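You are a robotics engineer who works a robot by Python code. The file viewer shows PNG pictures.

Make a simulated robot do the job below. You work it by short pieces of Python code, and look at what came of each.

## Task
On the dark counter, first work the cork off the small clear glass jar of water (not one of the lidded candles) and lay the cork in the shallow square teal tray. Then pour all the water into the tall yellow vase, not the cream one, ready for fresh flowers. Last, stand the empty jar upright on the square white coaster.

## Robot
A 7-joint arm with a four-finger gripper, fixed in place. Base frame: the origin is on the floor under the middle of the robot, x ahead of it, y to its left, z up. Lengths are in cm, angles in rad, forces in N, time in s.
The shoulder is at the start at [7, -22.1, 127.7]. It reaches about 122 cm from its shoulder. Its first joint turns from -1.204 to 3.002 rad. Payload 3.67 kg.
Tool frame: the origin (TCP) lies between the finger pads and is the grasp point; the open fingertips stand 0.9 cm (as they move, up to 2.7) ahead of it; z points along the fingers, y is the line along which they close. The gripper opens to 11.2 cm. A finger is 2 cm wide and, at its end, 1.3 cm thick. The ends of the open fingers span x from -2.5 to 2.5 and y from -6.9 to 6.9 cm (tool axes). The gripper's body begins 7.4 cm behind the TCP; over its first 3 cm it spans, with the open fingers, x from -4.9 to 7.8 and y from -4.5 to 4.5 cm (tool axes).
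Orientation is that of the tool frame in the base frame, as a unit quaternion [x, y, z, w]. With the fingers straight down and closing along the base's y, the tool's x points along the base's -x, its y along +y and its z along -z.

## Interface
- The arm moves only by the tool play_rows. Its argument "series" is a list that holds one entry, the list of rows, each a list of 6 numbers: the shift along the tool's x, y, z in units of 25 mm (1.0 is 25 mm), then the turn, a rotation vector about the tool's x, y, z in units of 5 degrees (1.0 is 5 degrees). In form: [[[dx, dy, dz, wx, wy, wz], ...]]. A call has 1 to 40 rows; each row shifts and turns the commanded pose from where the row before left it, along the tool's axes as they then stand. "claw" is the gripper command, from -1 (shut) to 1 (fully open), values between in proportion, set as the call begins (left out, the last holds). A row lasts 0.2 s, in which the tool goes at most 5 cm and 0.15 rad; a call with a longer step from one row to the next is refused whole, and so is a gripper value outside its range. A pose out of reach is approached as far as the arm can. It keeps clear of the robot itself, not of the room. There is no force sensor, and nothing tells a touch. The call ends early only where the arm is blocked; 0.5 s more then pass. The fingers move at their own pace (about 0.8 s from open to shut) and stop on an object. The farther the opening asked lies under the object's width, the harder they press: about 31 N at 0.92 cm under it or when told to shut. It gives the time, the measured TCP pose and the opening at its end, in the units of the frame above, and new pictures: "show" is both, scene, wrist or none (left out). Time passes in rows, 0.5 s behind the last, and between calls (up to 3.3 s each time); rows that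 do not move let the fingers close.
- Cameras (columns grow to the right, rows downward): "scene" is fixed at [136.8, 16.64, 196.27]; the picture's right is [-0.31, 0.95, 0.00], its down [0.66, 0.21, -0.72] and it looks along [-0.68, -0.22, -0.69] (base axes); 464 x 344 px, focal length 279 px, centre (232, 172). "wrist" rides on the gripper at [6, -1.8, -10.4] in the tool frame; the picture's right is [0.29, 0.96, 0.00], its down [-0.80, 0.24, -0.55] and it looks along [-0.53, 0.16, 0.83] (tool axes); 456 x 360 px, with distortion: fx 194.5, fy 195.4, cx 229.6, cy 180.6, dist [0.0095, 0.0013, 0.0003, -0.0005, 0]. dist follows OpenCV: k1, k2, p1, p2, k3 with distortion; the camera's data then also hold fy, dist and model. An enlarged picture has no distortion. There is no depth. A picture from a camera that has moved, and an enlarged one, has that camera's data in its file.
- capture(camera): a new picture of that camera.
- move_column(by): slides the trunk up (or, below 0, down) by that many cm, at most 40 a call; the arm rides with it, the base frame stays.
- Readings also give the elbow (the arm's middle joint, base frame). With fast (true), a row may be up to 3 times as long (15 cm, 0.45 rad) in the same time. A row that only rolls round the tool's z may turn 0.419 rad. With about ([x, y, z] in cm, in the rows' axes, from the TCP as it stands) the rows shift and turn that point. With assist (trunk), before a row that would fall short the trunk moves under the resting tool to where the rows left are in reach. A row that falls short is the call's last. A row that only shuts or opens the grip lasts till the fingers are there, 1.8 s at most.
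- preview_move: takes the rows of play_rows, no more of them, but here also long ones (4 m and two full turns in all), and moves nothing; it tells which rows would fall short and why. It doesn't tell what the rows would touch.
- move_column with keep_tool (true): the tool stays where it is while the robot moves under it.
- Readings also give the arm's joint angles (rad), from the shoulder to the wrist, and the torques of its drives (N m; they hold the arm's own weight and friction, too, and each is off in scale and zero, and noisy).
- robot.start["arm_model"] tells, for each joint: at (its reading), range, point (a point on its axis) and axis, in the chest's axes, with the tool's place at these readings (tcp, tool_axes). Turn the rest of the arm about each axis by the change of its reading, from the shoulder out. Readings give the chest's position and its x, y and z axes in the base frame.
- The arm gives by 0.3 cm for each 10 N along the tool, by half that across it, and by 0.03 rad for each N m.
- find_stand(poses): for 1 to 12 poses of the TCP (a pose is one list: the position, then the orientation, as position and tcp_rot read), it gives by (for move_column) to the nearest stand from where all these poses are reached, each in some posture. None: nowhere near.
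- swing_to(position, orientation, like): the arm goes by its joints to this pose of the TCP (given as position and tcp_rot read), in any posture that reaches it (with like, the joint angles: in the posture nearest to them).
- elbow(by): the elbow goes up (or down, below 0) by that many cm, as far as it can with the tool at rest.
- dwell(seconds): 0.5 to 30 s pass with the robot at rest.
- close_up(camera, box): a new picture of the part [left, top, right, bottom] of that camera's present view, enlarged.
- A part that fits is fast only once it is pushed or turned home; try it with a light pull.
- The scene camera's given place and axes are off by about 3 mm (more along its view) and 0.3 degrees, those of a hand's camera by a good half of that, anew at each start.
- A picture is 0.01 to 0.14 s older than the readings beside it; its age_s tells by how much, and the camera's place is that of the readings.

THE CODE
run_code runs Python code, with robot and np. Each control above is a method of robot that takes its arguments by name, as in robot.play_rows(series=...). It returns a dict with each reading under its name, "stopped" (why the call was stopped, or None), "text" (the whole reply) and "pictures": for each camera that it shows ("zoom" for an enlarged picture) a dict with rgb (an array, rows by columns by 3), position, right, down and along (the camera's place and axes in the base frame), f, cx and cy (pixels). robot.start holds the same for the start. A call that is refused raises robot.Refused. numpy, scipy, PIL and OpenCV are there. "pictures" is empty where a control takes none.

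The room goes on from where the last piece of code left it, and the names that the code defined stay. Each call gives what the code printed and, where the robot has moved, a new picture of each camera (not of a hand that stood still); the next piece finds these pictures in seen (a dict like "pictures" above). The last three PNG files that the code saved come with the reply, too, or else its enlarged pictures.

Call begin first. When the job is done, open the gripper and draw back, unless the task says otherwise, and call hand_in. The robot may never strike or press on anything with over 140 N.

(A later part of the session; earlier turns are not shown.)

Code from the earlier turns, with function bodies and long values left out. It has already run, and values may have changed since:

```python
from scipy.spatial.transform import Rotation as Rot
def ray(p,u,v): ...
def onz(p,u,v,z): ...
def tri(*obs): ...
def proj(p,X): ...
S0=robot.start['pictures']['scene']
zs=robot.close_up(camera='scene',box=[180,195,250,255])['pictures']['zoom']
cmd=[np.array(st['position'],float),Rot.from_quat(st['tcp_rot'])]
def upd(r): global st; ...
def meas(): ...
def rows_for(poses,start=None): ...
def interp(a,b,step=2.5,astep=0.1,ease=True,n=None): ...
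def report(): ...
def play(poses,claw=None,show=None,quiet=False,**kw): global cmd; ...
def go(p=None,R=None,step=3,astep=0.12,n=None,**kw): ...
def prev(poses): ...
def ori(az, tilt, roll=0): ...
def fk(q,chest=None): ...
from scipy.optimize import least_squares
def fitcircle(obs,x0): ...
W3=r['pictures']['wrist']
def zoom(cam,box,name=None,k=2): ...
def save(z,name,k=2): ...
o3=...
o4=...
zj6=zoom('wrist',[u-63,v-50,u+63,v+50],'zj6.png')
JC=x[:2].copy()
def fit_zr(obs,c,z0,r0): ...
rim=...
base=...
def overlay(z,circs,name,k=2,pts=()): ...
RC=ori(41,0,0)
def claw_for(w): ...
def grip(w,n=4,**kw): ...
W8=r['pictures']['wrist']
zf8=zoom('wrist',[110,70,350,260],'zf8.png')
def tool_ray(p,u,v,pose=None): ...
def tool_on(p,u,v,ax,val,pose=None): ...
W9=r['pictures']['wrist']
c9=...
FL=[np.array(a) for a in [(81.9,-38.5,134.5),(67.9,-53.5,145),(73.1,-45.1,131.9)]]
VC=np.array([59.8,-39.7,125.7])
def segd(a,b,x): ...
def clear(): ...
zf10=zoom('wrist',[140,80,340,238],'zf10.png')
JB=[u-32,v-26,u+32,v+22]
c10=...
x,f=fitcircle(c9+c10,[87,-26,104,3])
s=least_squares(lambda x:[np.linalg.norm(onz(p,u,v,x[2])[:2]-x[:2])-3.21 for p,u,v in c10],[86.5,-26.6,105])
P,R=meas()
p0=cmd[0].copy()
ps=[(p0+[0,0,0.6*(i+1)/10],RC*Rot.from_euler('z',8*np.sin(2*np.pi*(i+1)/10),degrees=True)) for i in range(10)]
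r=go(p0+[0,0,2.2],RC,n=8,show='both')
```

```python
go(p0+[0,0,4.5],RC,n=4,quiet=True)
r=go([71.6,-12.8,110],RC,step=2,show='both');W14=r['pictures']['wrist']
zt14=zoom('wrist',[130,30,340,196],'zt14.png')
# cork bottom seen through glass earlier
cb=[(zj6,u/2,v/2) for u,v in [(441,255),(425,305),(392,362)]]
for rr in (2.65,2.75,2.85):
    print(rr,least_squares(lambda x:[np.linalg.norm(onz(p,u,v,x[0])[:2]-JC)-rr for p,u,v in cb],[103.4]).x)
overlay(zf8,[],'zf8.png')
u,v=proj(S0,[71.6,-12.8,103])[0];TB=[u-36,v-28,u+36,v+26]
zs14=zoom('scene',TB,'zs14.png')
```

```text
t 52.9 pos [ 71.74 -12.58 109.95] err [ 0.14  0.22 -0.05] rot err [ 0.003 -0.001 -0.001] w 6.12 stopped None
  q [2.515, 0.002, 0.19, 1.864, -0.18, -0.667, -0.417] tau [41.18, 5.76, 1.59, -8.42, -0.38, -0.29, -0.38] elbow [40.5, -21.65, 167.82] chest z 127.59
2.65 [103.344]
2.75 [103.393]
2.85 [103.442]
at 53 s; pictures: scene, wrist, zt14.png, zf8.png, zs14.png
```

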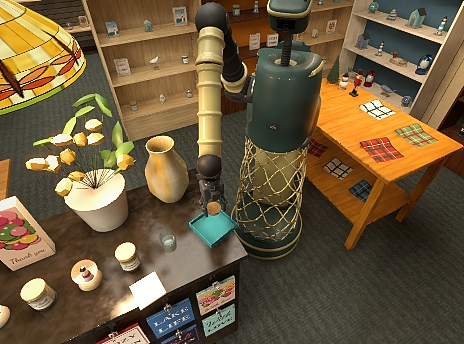

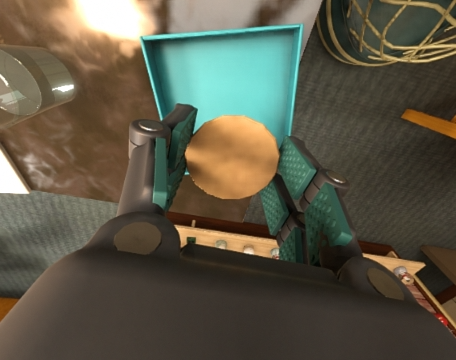

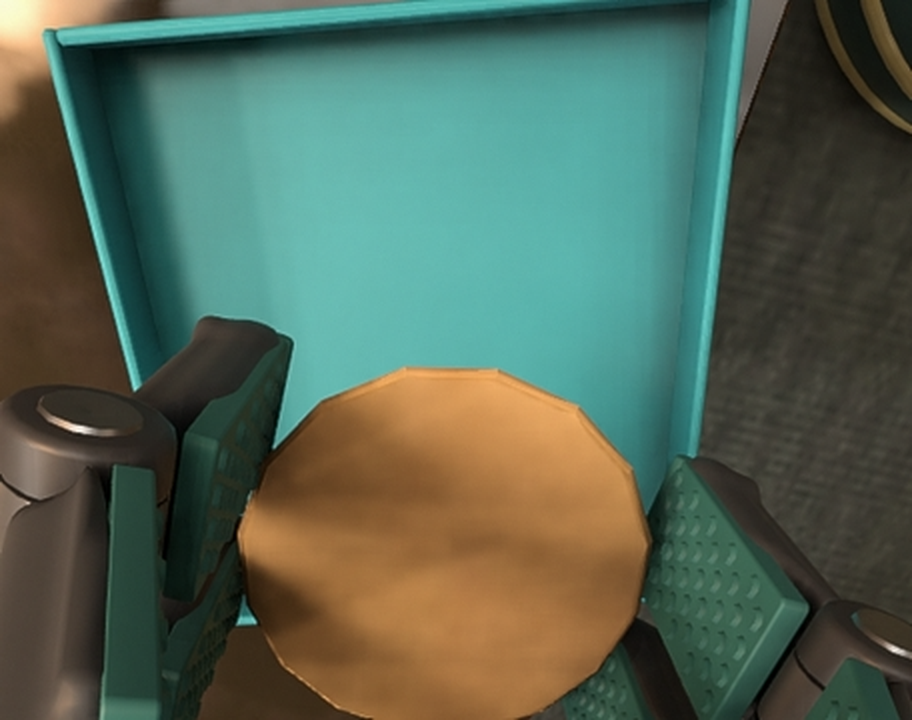

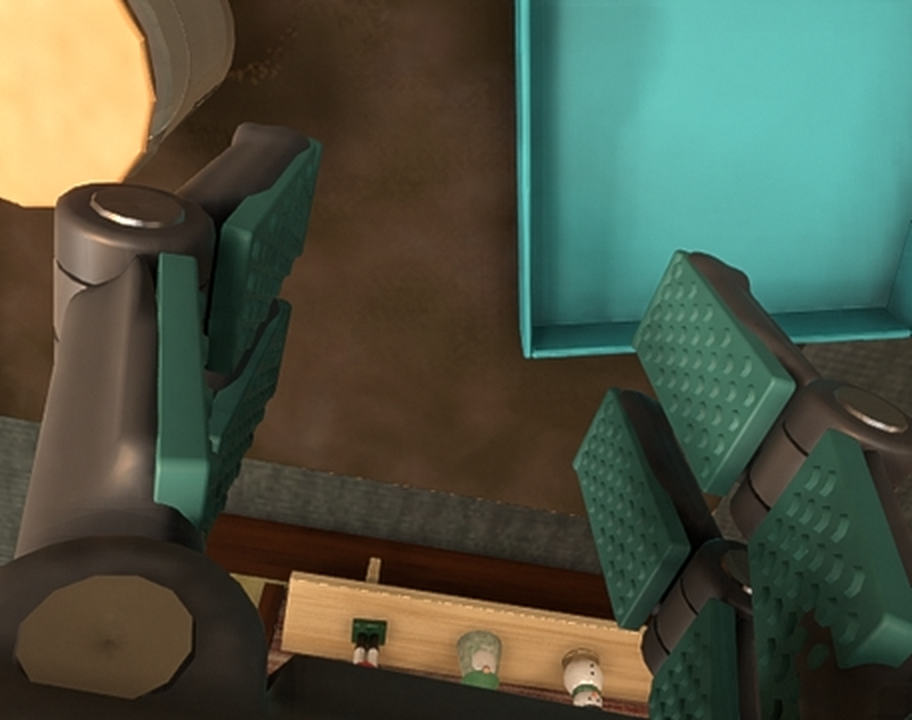

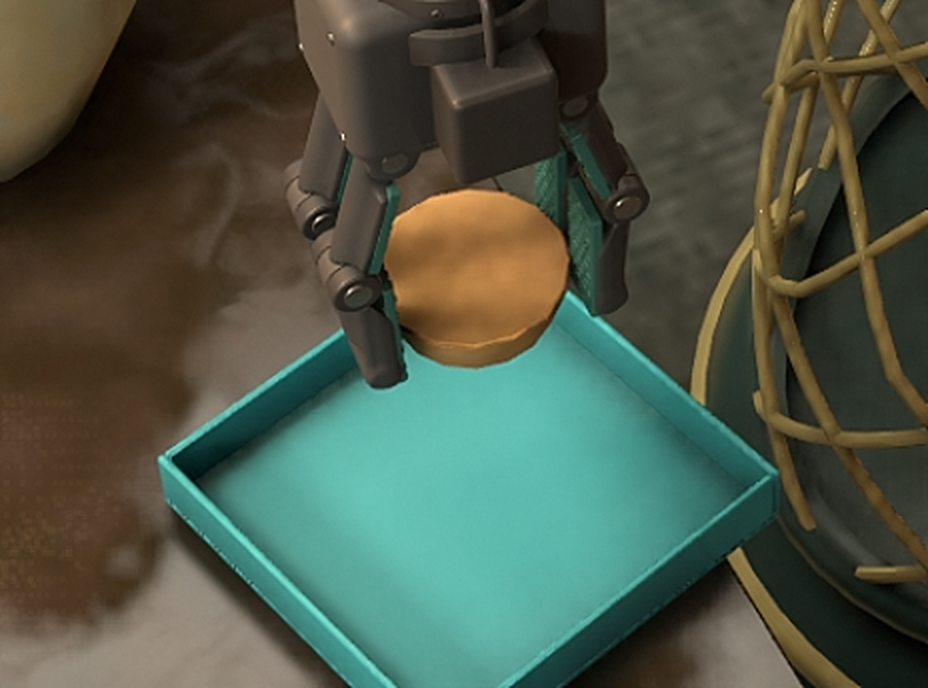

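```python
A,e=tri((zt14,48/2,33/2),(W8,247,40),(W3,518/3,547/3));print('rim corner A',A,e)
B,e=tri((zf8,527/2,355/2),(W9,321,187),(W14,165,175));print(B,e)
def zat(p,u,v,xy):
    o,d=ray(p,u,v);t=(np.array(xy)-o[:2])@d[:2]/(d[:2]@d[:2]);return o+t*d
C=np.array([71.6,-12.8])
inn=A[:2]+(C-A[:2])/np.linalg.norm(C-A[:2])*0.45
print('floor at A',zat(zt14,95/2,52/2,inn))
# scene: relative heights at left corner and near corner
for (a,b) in [((84,160),(85,179)),((213,284),(212,304)),((361,167),(360,186))]:
    X=onz(zs,*a,A[2]);print(X,zat(zs,*b,X[:2]))
X=onz(zs,234,60,A[2]);print('inner',X,zat(zs,234,76,X[:2]))
X=onz(zs14,170/2,457/2,A[2]);print('inner',X,zat(zs14,187/2,483/2,X[:2]))
# cork thickness from scene
ct=[(zs14,u/2,v/2) for u,v in [(470,190),(412,208),(385,252),(397,310),(435,342),(478,346),(520,336),(556,308),(569,264),(556,222),(505,194)]]
P,R=meas();ztop=P[2]-1.35
s=least_squares(lambda x:[np.linalg.norm(onz(p,u,v,ztop)[:2]-x[:2])-x[2] for p,u,v in ct],[71,-12,3]);print(s.x)
cb=[(zs14,u/2,v/2) for u,v in [(440,361),(475,367),(510,358),(535,340)]]
for rr in (2.55,2.65,2.75,2.85):
    print(rr,ztop-least_squares(lambda x:[np.linalg.norm(onz(p,u,v,x[0])[:2]-s.x[:2])-rr for p,u,v in cb],[107]).x)
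```

```text
rim corner A [ 74.646 -22.986  97.949] [0.31, 0.04, 0.34]
[ 81.376 -11.695 100.005] [0.66, 1.14, 0.66]
floor at A [ 74.532 -22.534  97.124]
[ 75.307 -22.429  97.949] [ 75.402 -22.578  95.59 ]
[82.154 -9.542 97.949] [82.242 -9.725 95.362]
[69.568 -2.607 97.949] [69.58  -2.647 95.521]
inner [ 62.922 -15.116  97.949] [ 62.955 -15.192  95.955]
inner [ 75.191 -22.132  97.949] [ 74.976 -21.786  96.326]
[ 72.274 -11.785   3.055]
2.55 [1.715]
2.65 [1.567]
2.75 [1.419]
2.85 [1.273]
at 53 s; pictures: none, as the robot has not moved
```

```python
go([71.6,-12.9,100.2],RC,step=2,quiet=True)
r=go([71.6,-12.9,99.15],RC,n=5,show='both')
zf15=zoom('wrist',[140,70,340,228],'zf15.png')
u,v=proj(S0,[71.6,-12.8,98])[0];TB=[u-32,v-26,u+32,v+22]
zs15=zoom('scene',TB,'zs15.png')
```

```text
t 56.0 pos [ 71.67 -12.72  99.47] err [0.07 0.18 0.32] rot err [ 0.003 -0.003 -0.001] w 6.12 stopped None
  q [2.356, -0.026, 0.164, 1.864, -0.197, -0.503, -0.405] tau [40.36, 5.04, 0.13, -3.17, -0.36, -0.66, -0.36] elbow [46.45, -20.4, 162.06] chest z 127.6
at 56 s; pictures: scene, wrist, zf15.png, zs15.png
```

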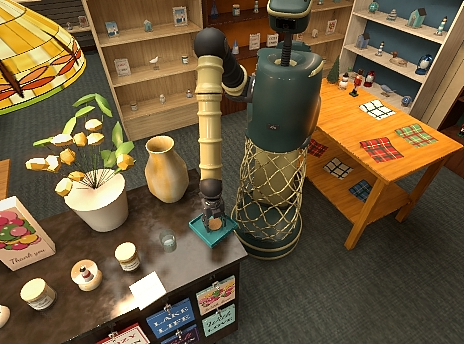

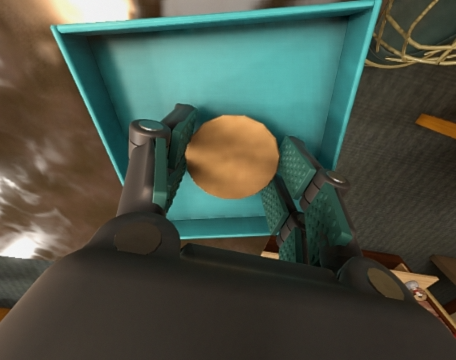

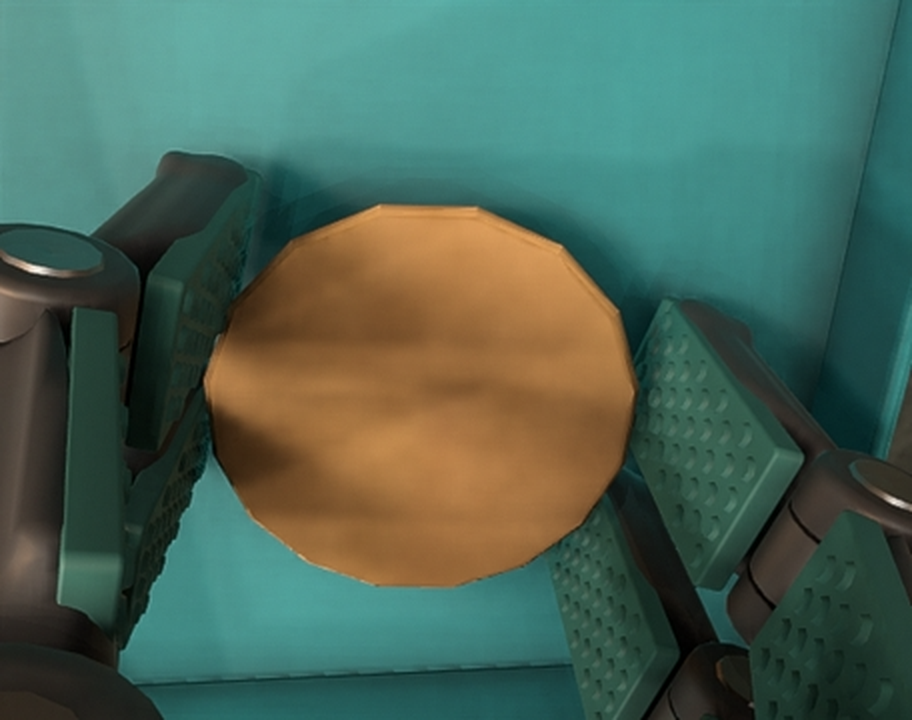

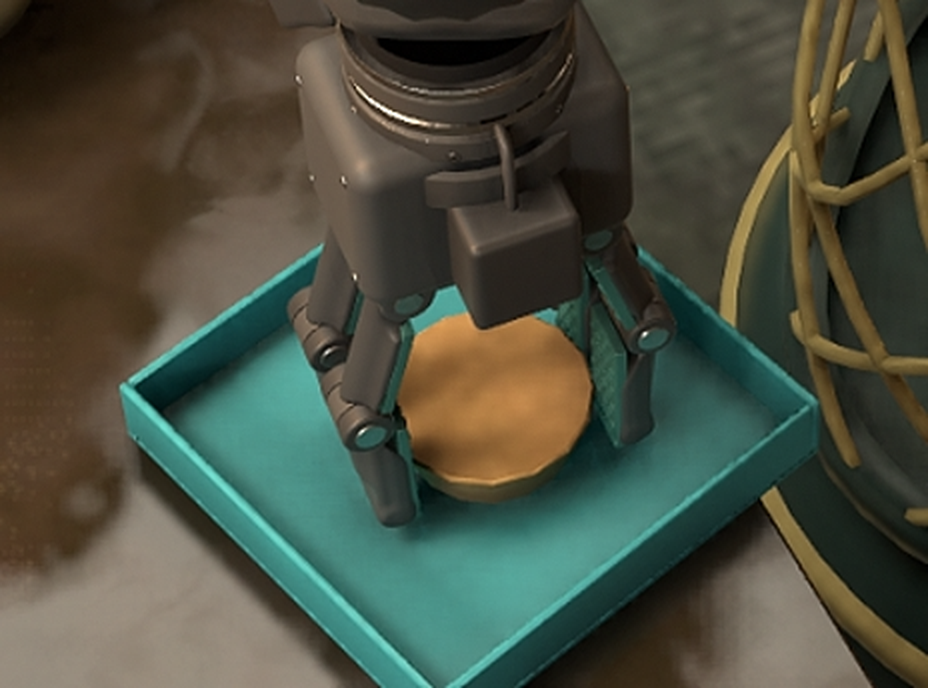

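```python
go([71.6,-12.9,99.42],RC,n=2,quiet=True)
grip(8.0,n=4)
go([71.6,-12.9,103],RC,n=5,quiet=True)
r=go([71.6,-12.9,113],RC,show='both');W16=r['pictures']['wrist']
zs16=zoom('scene',[150,195,250,269],'zs16.png')
```

```text
t 57.8 pos [ 71.7  -12.74  99.4 ] err [ 0.1   0.16 -0.02] rot err [ 0.003 -0.001 -0.001] w 8.02 stopped None
  q [2.356, -0.026, 0.164, 1.864, -0.197, -0.504, -0.405] tau [44.22, 5.44, 1.39, -5.92, -0.3, -0.2, -0.41] elbow [46.15, -20.01, 161.93] chest z 127.59
t 60.5 pos [ 71.72 -12.71 113.07] err [0.12 0.19 0.07] rot err [ 0.003 -0.003 -0.001] w 8.02 stopped None
  q [2.557, 0.014, 0.197, 1.857, -0.18, -0.716, -0.419] tau [40.26, 5.42, 1.77, -8.86, -0.28, -0.18, -0.41] elbow [38.89, -22.13, 169.03] chest z 127.58
at 61 s; pictures: scene, wrist, zs16.png
```

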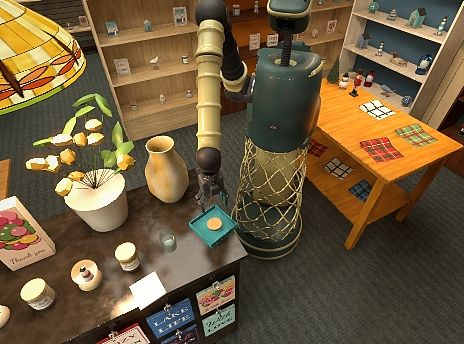

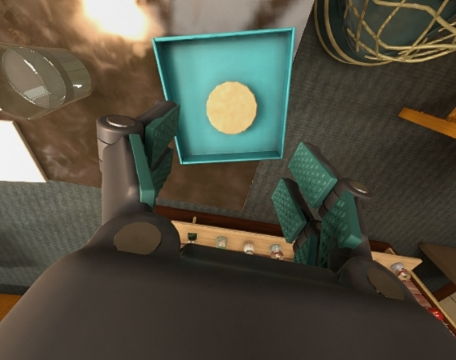

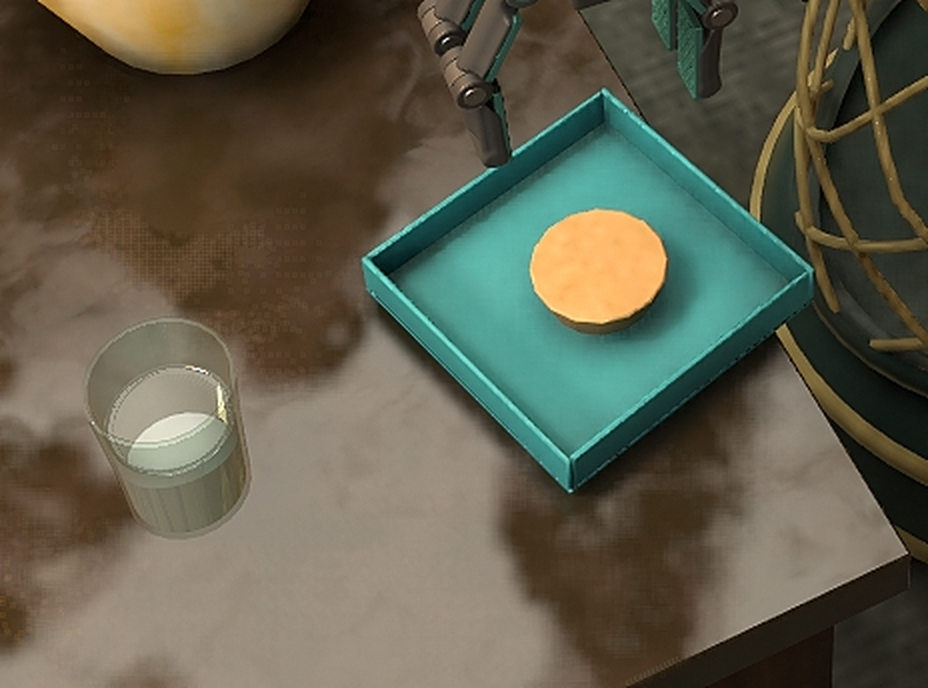

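```python
def jori(az,pour=0): return ori(az,60-pour,180)
JP=np.array([86.55,-26.4,100.0]);AZG=-75
RG=jori(AZG);zt=RG.apply([0,0,1])
pre=JP-12*zt;print(pre)
PH=-120;dphi=np.array([np.cos(np.radians(PH)),np.sin(np.radians(PH)),0])
UPT=np.array([np.cos(np.pi/6),0,-.5]);FWT=np.array([.5,0,np.cos(np.pi/6)])
LIP=3.85*UPT+3.1*FWT
def pourpose(th,back,h):
    R=jori(PH,th);return (VC-back*dphi+[0,0,h]-R.apply(LIP),R)
seq=[(pre,RG),(JP,RG),(JP+[0,0,10],RG),(np.array([74,-20,125.]),jori(-100)),(np.array([68,-25,135.]),jori(PH)),pourpose(30,2,8),pourpose(60,2,5),pourpose(90,1.5,3),pourpose(125,1,3)]
prev(seq)
r=go(pre,RG,claw=claw_for(9.5),show='both');W17=r['pictures']['wrist'];clear()
u,v=proj(W17,JP)[0];print(u,v)
zj17=zoom('wrist',[u-70,v-60,u+70,v+50],'zj17.png')
```

```text
[ 83.86  -16.362 106.   ]
every row is in reach
t 64.9 pos [ 83.92 -16.14 106.19] err [0.06  0.222 0.19 ] rot err [-0.003 -0.003 -0.003] w 9.51 stopped None
  q [2.18, -0.208, 0.258, 1.543, -1.271, -1.258, -0.653] tau [49.16, 9.7, -0.16, -7.9, -1.14, -1.34, -0.37] elbow [50.38, -10.54, 153.78] chest z 127.6
  forearm axis to flowers [np.float64(38.5), np.float64(46.9), np.float64(41.9)] to vase rim 31.7
230.6302451743458 117.04209936734506
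at 65 s; pictures: scene, wrist, zj17.png
```

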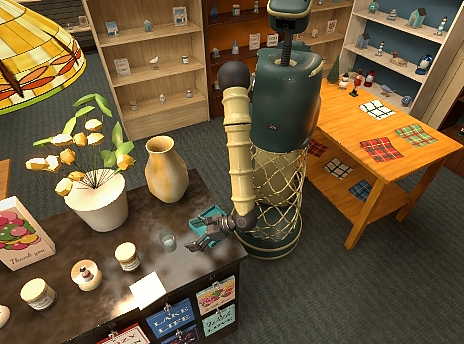

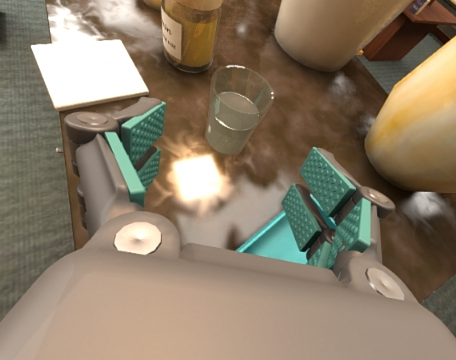

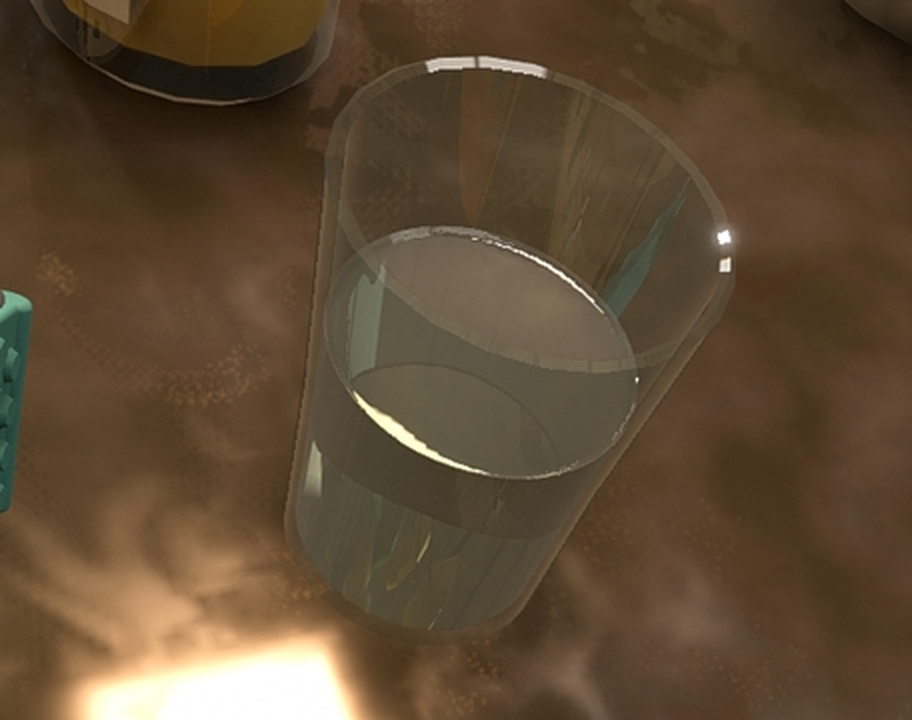

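```python
r17=[(zj17,u/2,v/2) for u,v in [(478,56),(425,61),(365,88),(330,135),(338,210),(390,295),(480,353),(570,373),(650,368),(712,332),(735,268),(715,195),(660,128),(575,76)]]
s=least_squares(lambda x:[np.linalg.norm(onz(p,u,v,103.85)[:2]-x[:2])-x[2] for p,u,v in r17],[86.5,-26.5,3]);print(s.x,np.abs(s.fun).max())
print(fitcircle(r17+rim,[86.5,-26.5,104,3])[0])
b17=[(zj17,u/2,v/2) for u,v in [(286,530),(305,580),(360,622),(430,641),(490,635),(520,615)]]
print(fit_zr(b17,s.x[:2],96,2.9),fit_zr(b17+base,s.x[:2],96,2.9))
zc17=zoom('wrist',[20,20,160,130],'zc17.png')
# clearance model
def box(x0,x1,y0,y1,z0,z1,s=0.7):
    g=np.meshgrid(np.linspace(x0,x1,int((x1-x0)/s)+2),np.linspace(y0,y1,int((y1-y0)/s)+2),np.linspace(z0,z1,int((z1-z0)/s)+2));return np.stack([a.ravel() for a in g],1)
HAND=np.vstack([box(-2.5,2.5,3,5.6,-7.4,2.4),box(-2.5,2.5,-5.6,-3,-7.4,2.4),box(-4.9,7.8,-4.5,4.5,-10.4,-7.4),box(-6,9,-5.5,5.5,-17,-10.4,1.5),box(-5.5,5.5,-5.5,5.5,-27,-17,1.5)])
aa=np.linspace(0,2*np.pi,40)
JAR=np.array([h*UPT+3.15*(np.cos(a)*FWT+np.sin(a)*np.array([0,1,0])) for h in np.linspace(-4.2,3.9,18) for a in aa])
def vased(P):
    rr=np.linalg.norm(P[:,:2]-VC[:2],axis=1);dz=P[:,2]-VC[2]
    R_=np.interp(dz,[-30,-15,-5,0],[10,10,5.8,5.8])
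    return np.min(np.hypot(np.maximum(rr-R_,0),np.maximum(dz,0)))
def chk(pose):
    p,R=pose;H=R.apply(HAND)+p;J=R.apply(JAR)+p
    return round(vased(H),1),round(vased(J),1),[round(float(np.linalg.norm(H-f,axis=1).min()),1) for f in FL]
for th,b,h in [(0,2.5,10.5),(20,2.5,9),(35,2.2,6.8),(45,2,5.7),(60,1.8,4.2),(75,1.6,3.2),(90,1.4,2.6),(105,1,2.6),(120,0.8,2.6)]:
    print(th,pourpose(th,b,h)[0],chk(pourpose(th,b,h)))
```

```text
[ 86.329 -26.728   3.265] 0.074104691264818
[ 86.307 -26.466 103.997   3.218]
(array([95.91 ,  2.824]), np.float64(0.05594835318488123)) (array([96.212,  2.869]), np.float64(0.32289148104834053))
0 [ 62.6  -34.85 132.35] (np.float64(3.3), np.float64(2.5), [12.9, 17.6, 8.7])
20 [ 63.165 -33.872 132.142] (np.float64(3.6), np.float64(1.4), [12.9, 16.5, 8.7])
35 [ 63.274 -33.683 131.124] (np.float64(3.3), np.float64(0.9), [13.0, 13.9, 8.9])
45 [ 63.257 -33.712 130.87 ] (np.float64(3.1), np.float64(1.3), [13.0, 12.3, 9.0])
60 [ 63.142 -33.911 130.66 ] (np.float64(2.6), np.float64(1.6), [13.3, 10.1, 8.9])
75 [ 62.861 -34.399 130.898] (np.float64(2.2), np.float64(2.0), [13.6, 8.5, 8.7])
90 [ 62.425 -35.153 131.4  ] (np.float64(2.4), np.float64(2.5), [13.9, 8.4, 8.6])
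105 [ 61.758 -36.308 132.291] (np.float64(3.1), np.float64(2.5), [13.9, 8.4, 8.6])
120 [ 61.092 -37.462 132.91 ] (np.float64(3.8), np.float64(2.5), [14.4, 8.5, 8.6])
at 65 s; pictures: zc17.png
```

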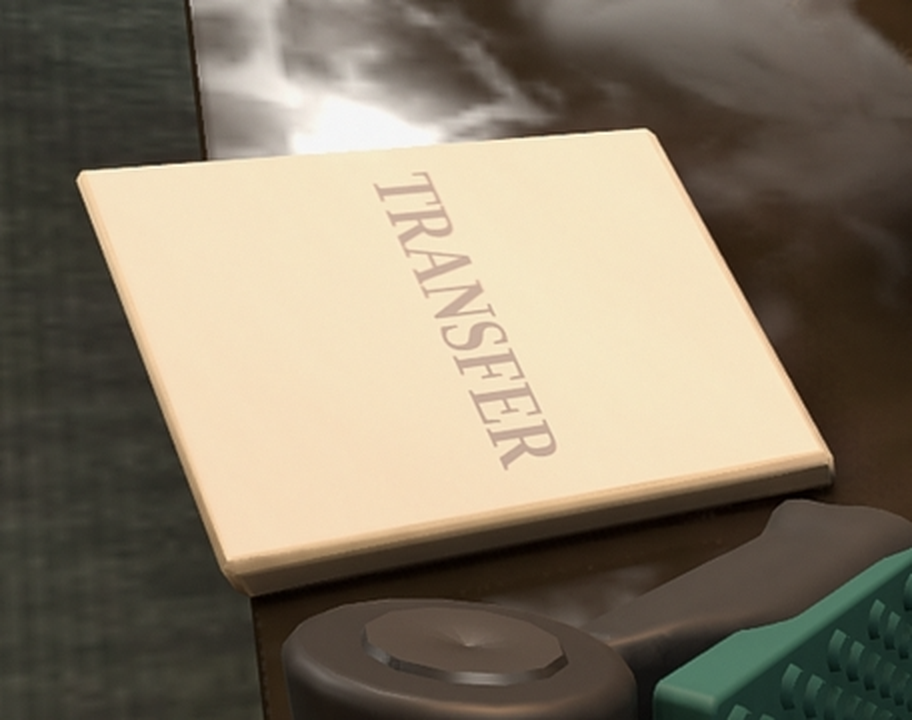

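```python
from scipy.interpolate import PchipInterpolator as PI_
TH=[0,20,35,45,60,75,90,105,125]
BK=PI_(TH,[2.5,2.4,2.2,2.0,1.8,1.6,1.4,1.0,0.8]);HH=PI_(TH,[10.6,9.3,7.4,6.0,4.4,3.3,2.7,2.6,2.6])
def pp(th): return pourpose(th,float(BK(th)),float(HH(th)))
go([80,-15,120],RG,quiet=True)
go([70,-20,135],jori(PH));clear()
r=go(*pp(0),show='both');W18=r['pictures']['wrist'];clear()
save(W18,'w18.png');save(r['pictures']['scene'],'s18.png')
r=play([pp(t) for t in np.arange(5,61,5)],show='both');W19=r['pictures']['wrist'];clear()
zv19=zoom('wrist',[120,0,340,174],'zv19.png')
```

```text
t 69.6 pos [ 70.24 -19.85 135.06] err [0.24 0.15 0.06] rot err [ 0.006 -0.003 -0.005] w 9.51 stopped None
  q [2.548, -0.108, 0.25, 1.527, -0.716, -1.845, -0.642] tau [42.07, 8.71, -0.35, -11.19, -1.18, -1.49, -0.39] elbow [38.7, -15.57, 168.54] chest z 127.68
  forearm axis to flowers [np.float64(37.1), np.float64(46.5), np.float64(43.6)] to vase rim 38.9
t 71.7 pos [ 62.61 -34.77 132.65] err [0.01 0.08 0.2 ] rot err [ 0.006 -0.003 -0.002] w 9.51 stopped None
  q [2.669, 0.047, 0.12, 1.819, -0.855, -1.66, -0.625] tau [37.35, 1.46, 1.14, -10.06, -1.17, -1.52, -0.41] elbow [33.84, -24.18, 172.69] chest z 127.7
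  forearm axis to flowers [np.float64(24.4), np.float64(34.6), np.float64(29.5)] to vase rim 26.4
t 74.5 pos [ 63.24 -33.69 130.81] err [ 0.098  0.221 -0.05 ] rot err [-0.001 -0.005  0.003] w 9.51 stopped None
  q [2.908, 0.565, 0.213, 1.944, -0.663, -1.147, -0.639] tau [28.24, -15.98, 10.48, -9.71, -0.27, -0.33, -0.34] elbow [20.79, -49.55, 169.97] chest z 127.65
  forearm axis to flowers [np.float64(26.9), np.float64(22.0), np.float64(26.1)] to vase rim 27.4
at 74 s; pictures: scene, wrist, w18.png, s18.png, zv19.png
```

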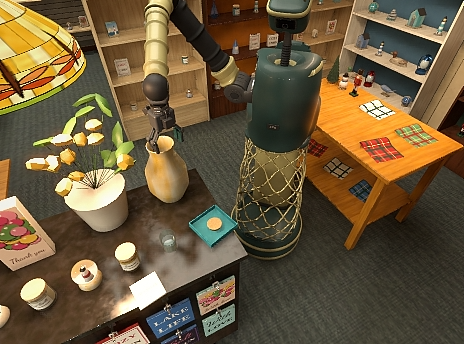

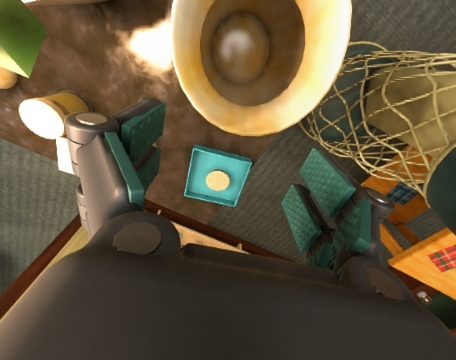

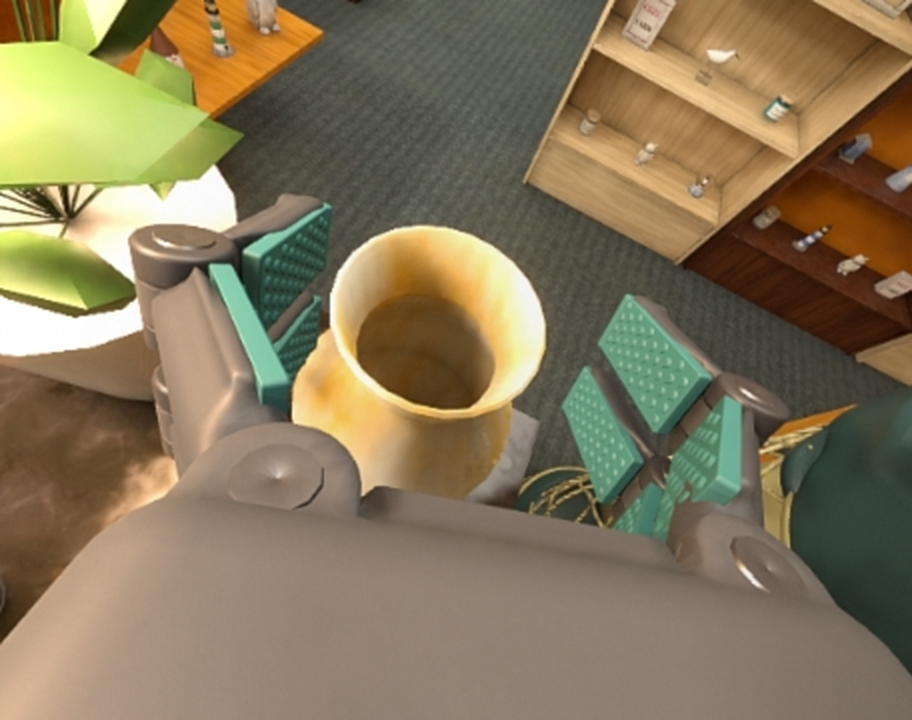

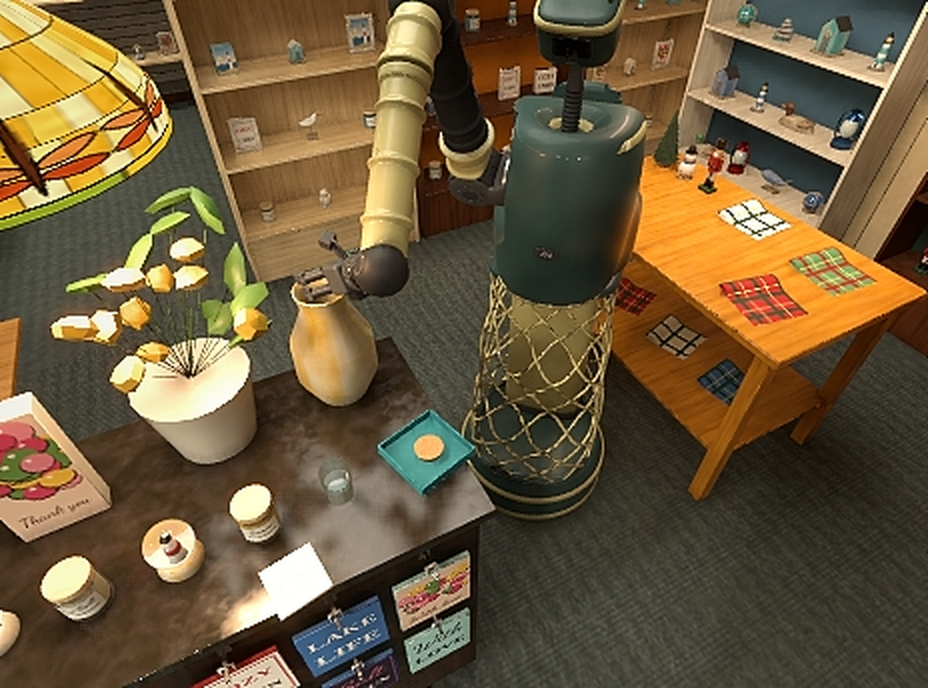

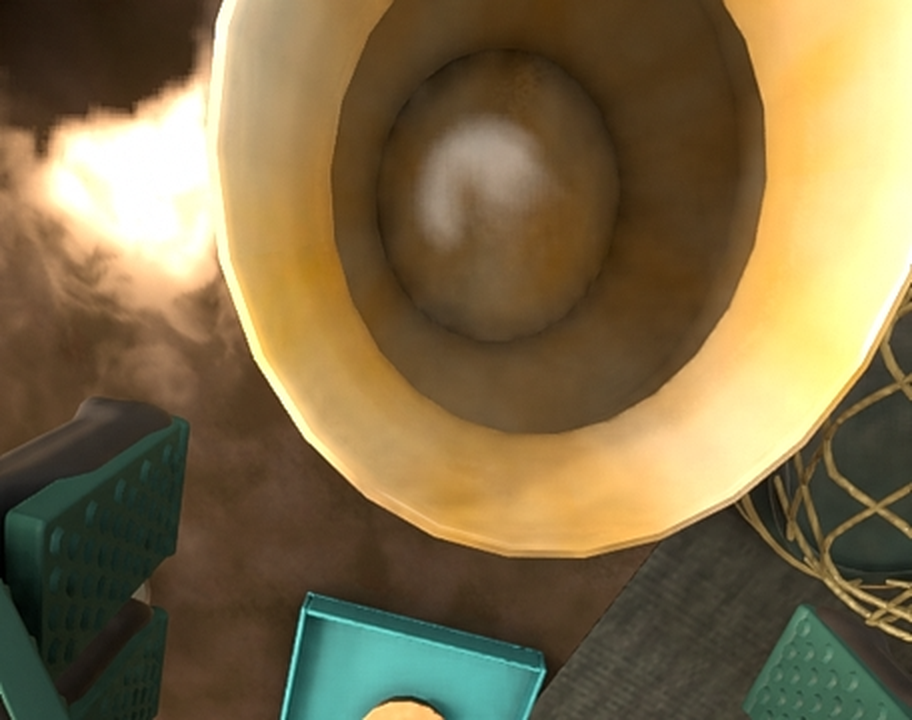

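```python
o19=[(zv19,u/2,v/2) for u,v in [(218,10),(206,140),(220,265),(255,365),(305,442),(367,500),(435,537),(510,557),(588,557),(663,539),(737,504),(805,444),(865,363),(908,275)]]
o18=[(W18,u/2,v/2) for u,v in [(425,226),(370,240),(337,275),(331,325),(355,375),(400,408),(455,418),(505,403),(538,365),(545,320),(520,272),(470,234)]]
print(fitcircle(o19+o18,[60,-40,125,5.8]))
print(fitcircle(o19+o18+o3+o4,[60,-40,125,5.8])[0])
zs19=zoom('scene',[115,85,205,165],'zs19.png')
r=play([pp(t) for t in np.arange(65,91,5)],show='both');clear()
zs20=zoom('scene',[115,85,205,165],'zs20.png')
```

```text
(array([ 59.957, -39.311, 126.159,   5.627]), array([ 0.023, -0.013,  0.   ,  0.024,  0.024,  0.009, -0.019, -0.021, -0.023, -0.006,  0.048, -0.012, -0.073, -0.103, -0.011, -0.041, -0.03 ,
       -0.039,  0.011,  0.041,  0.021,  0.002, -0.   ,  0.126, -0.03 ,  0.091]))
[ 59.827 -39.446 125.946   5.737]
t 76.2 pos [ 62.37 -34.98 131.48] err [-0.055  0.173 -0.02 ] rot err [ 0.004 -0.004 -0.002] w 9.51 stopped None
  q [2.962, 1.105, 0.384, 2.028, -0.819, -1.058, -0.545] tau [23.53, -28.07, 16.7, -5.07, 0.2, 0.46, -0.41] elbow [14.77, -67.75, 151.27] chest z 127.81
  forearm axis to flowers [np.float64(30.6), np.float64(15.4), np.float64(25.0)] to vase rim 25.1
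at 76 s; pictures: scene, wrist, zs19.png, zs20.png
```

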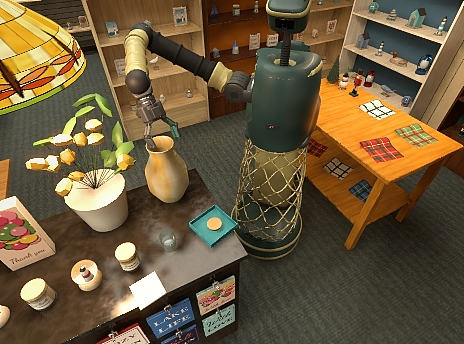

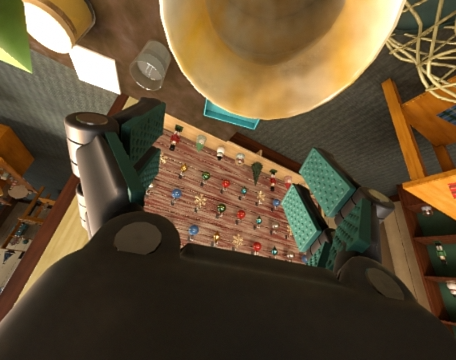

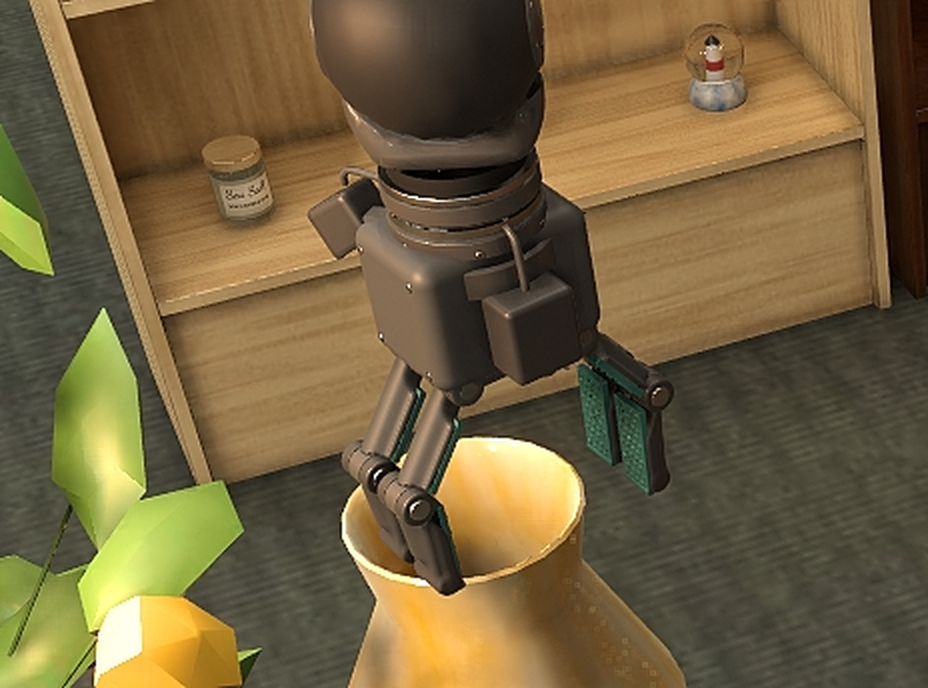

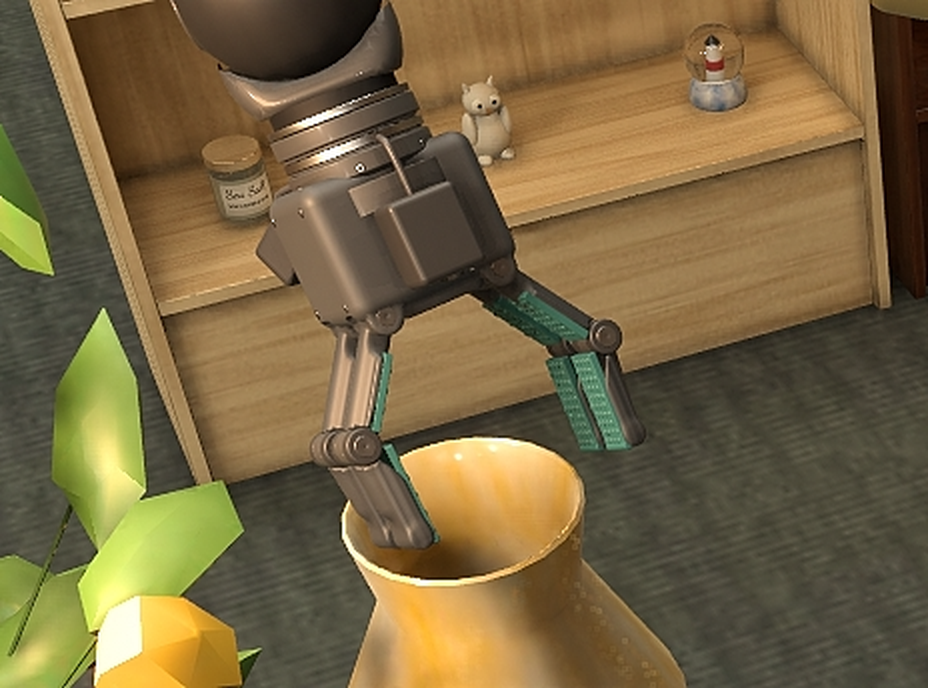

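```python
VC=np.array([59.85,-39.45,126.0])
r=play([pp(t) for t in np.arange(93,121,3)],show='both');clear()
zs21=zoom('scene',[95,65,205,165],'zs21.png')
r=play([pp(t) for t in np.arange(115,-1,-5)]);clear()
```

```text
t 78.8 pos [ 61.16 -37.16 133.2 ] err [ 0.009  0.036 -0.01 ] rot err [ 0.002 -0.001 -0.007] w 9.51 stopped None
  q [2.889, 1.564, 0.607, 2.084, -0.855, -0.955, -0.592] tau [19.22, -33.59, 17.62, 0.59, 0.45, 1.07, -0.38] elbow [10.21, -74.31, 129.25] chest z 127.82
  forearm axis to flowers [np.float64(35.5), np.float64(16.5), np.float64(26.5)] to vase rim 21.4
t 84.0 pos [ 62.73 -34.37 132.88] err [0.08 0.23 0.13] rot err [ 0.001 -0.002  0.   ] w 9.51 stopped None
  q [2.642, 0.182, 0.248, 1.817, -0.948, -1.785, -0.529] tau [37.79, -0.77, 4.51, -9.02, -1.1, -1.41, -0.34] elbow [34.56, -30.53, 170.99] chest z 127.67
  forearm axis to flowers [np.float64(24.7), np.float64(33.3), np.float64(29.8)] to vase rim 26.1
at 84 s; pictures: scene, wrist, zs21.png
```

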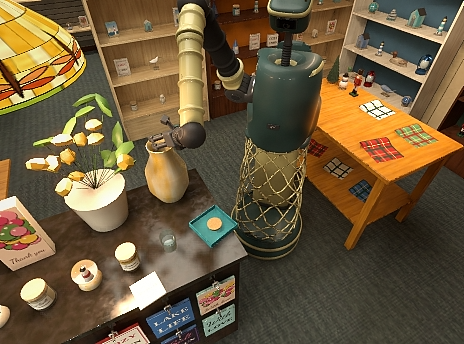

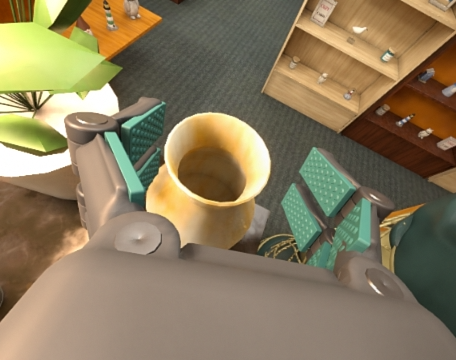

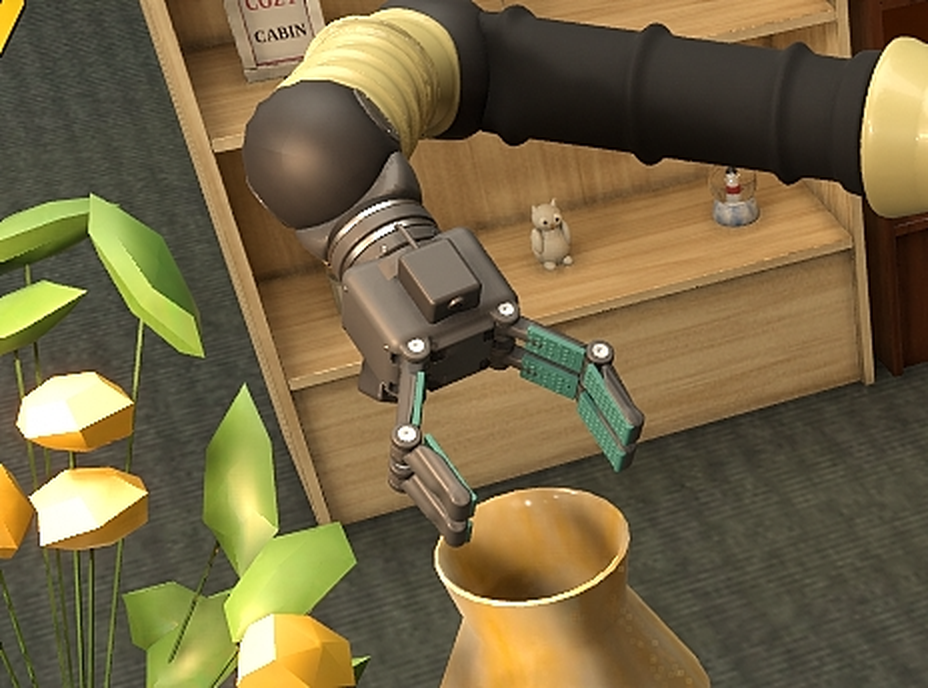

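```python
go([70,-20,135],jori(PH),quiet=True)
go([80,-15,120],RG,quiet=True)
JP=np.array([86.4,-26.65,100.0])
go(JP-12*zt,RG)
r=go(JP-3.5*zt,RG,step=1.5,show='both');W22=r['pictures']['wrist'];clear()
u,v=proj(W22,JP)[0];print(u,v)
zj22=zoom('wrist',[u-100,v-95,u+100,v+63],'zj22.png')
JB2=[140,205,240,279]
zs22=zoom('scene',JB2,'zs22.png')
```

```text
t 90.4 pos [ 83.86 -16.51 106.1 ] err [0.15  0.102 0.1  ] rot err [-0.001 -0.    -0.006] w 9.51 stopped None
  q [2.178, -0.192, 0.269, 1.548, -1.29, -1.267, -0.648] tau [50.03, 9.92, 0.7, -7.8, -1.2, -1.31, -0.33] elbow [51.01, -11.33, 153.83] chest z 127.68
t 92.5 pos [ 85.74 -23.62 101.83] err [0.125 0.102 0.08 ] rot err [-0.    -0.001  0.001] w 9.51 stopped None
  q [2.11, -0.127, 0.194, 1.538, -1.374, -1.192, -0.625] tau [51.19, 6.35, 0.28, -6.73, -1.12, -1.46, -0.41] elbow [53.07, -14.84, 151.02] chest z 127.81
  forearm axis to flowers [np.float64(32.3), np.float64(41.5), np.float64(35.5)] to vase rim 25.1
229.98112010969433 148.7238623515322
at 93 s; pictures: scene, wrist, zj22.png, zs22.png
```

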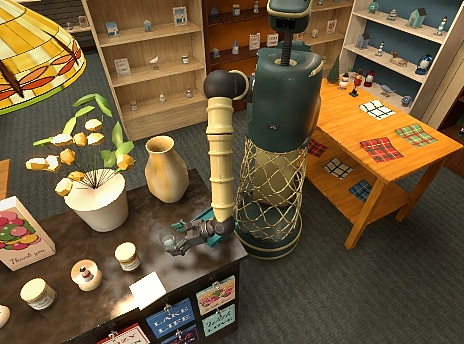

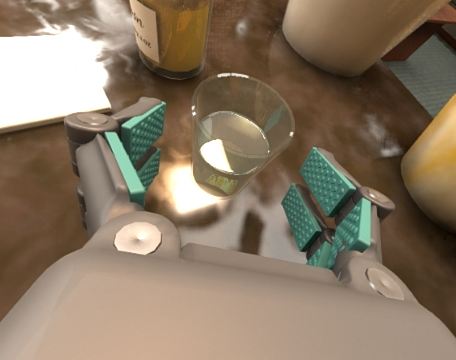

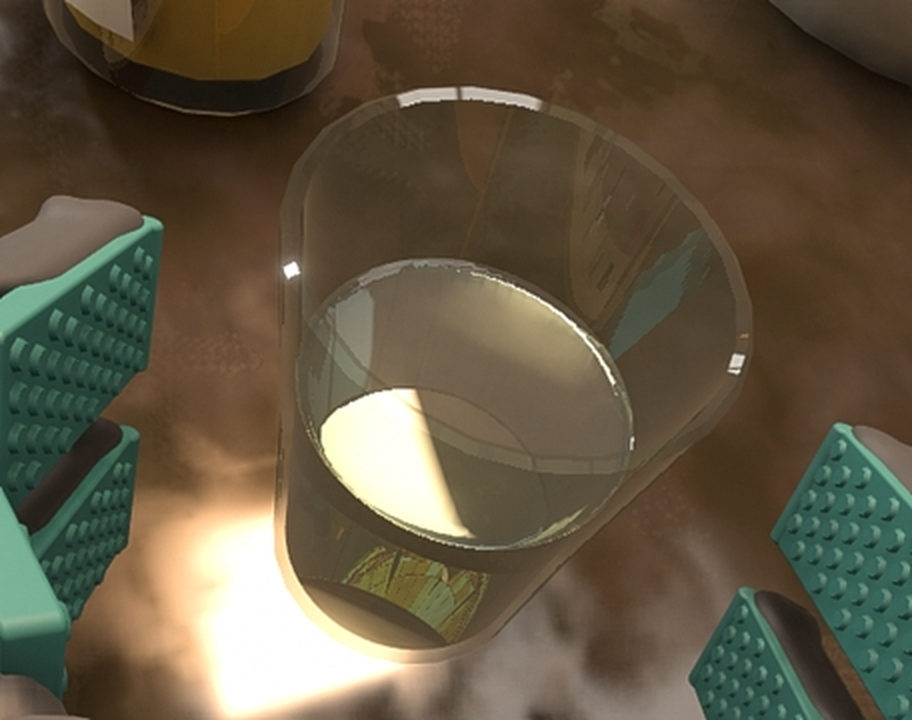

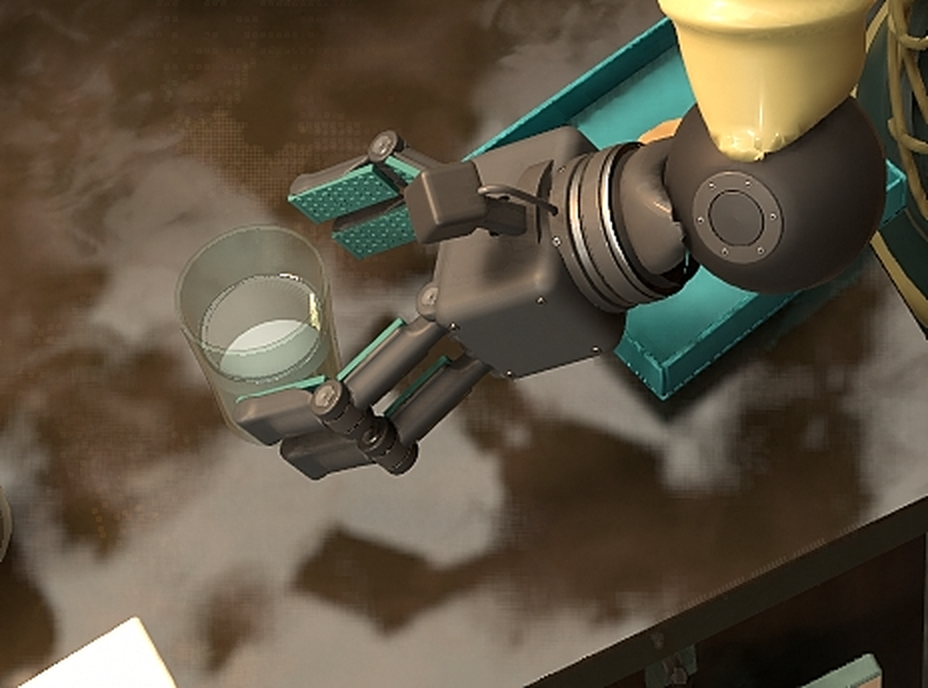

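```python
r22=[(zj22,u/2,v/2) for u,v in [(462,86),(396,93),(335,120),(296,163),(280,220),(284,275),(355,385),(470,460),(590,474),(660,462),(712,430),(745,375),(752,320),(735,255),(690,190),(625,135),(543,97)]]
s=least_squares(lambda x:[np.linalg.norm(onz(p,u,v,103.95)[:2]-x[:2])-x[2] for p,u,v in r22],[86.5,-26.5,3]);print(s.x,np.abs(s.fun).max())
print(fitcircle(r17+r22,[86.5,-26.5,104,3])[0])
P,R=meas();off=P-cmd[0]
tgt=np.array([s.x[0]-off[0],s.x[1]-off[1],100.0]);print(tgt)
assert np.linalg.norm(tgt-JP)<0.6
JP=tgt
go(JP,RG,step=1)
grip(7.2,n=3,quiet=True)
r=grip(5.2,n=6,show='both');W23=r['pictures']['wrist'];G0=meas()
zj23=zoom('wrist',[120,50,360,240],'zj23.png')
zs23=zoom('scene',JB2,'zs23.png')
```

```text
[ 86.417 -26.658   3.242] 0.0695543297642871
[ 86.4   -26.936 103.698   3.324]
[ 86.293 -26.76  100.   ]
t 94.1 pos [ 86.37 -26.45 100.13] err [0.077 0.31  0.13 ] rot err [ 0.001 -0.001 -0.001] w 9.51 stopped None
  q [2.082, -0.108, 0.155, 1.524, -1.398, -1.155, -0.62] tau [51.45, 5.52, -0.56, -7.09, -1.14, -1.4, -0.44] elbow [53.88, -15.74, 150.19] chest z 127.81
t 96.9 pos [ 86.3  -26.64 100.16] err [0.007 0.12  0.16 ] rot err [0.001 0.    0.002] w 6.13 stopped None
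  q [2.082, -0.108, 0.155, 1.524, -1.396, -1.155, -0.623] tau [51.14, 5.12, 0.23, -6.56, -0.98, -1.23, -0.32] elbow [53.75, -15.7, 150.04] chest z 127.81
at 97 s; pictures: scene, wrist, zj23.png, zs23.png
```

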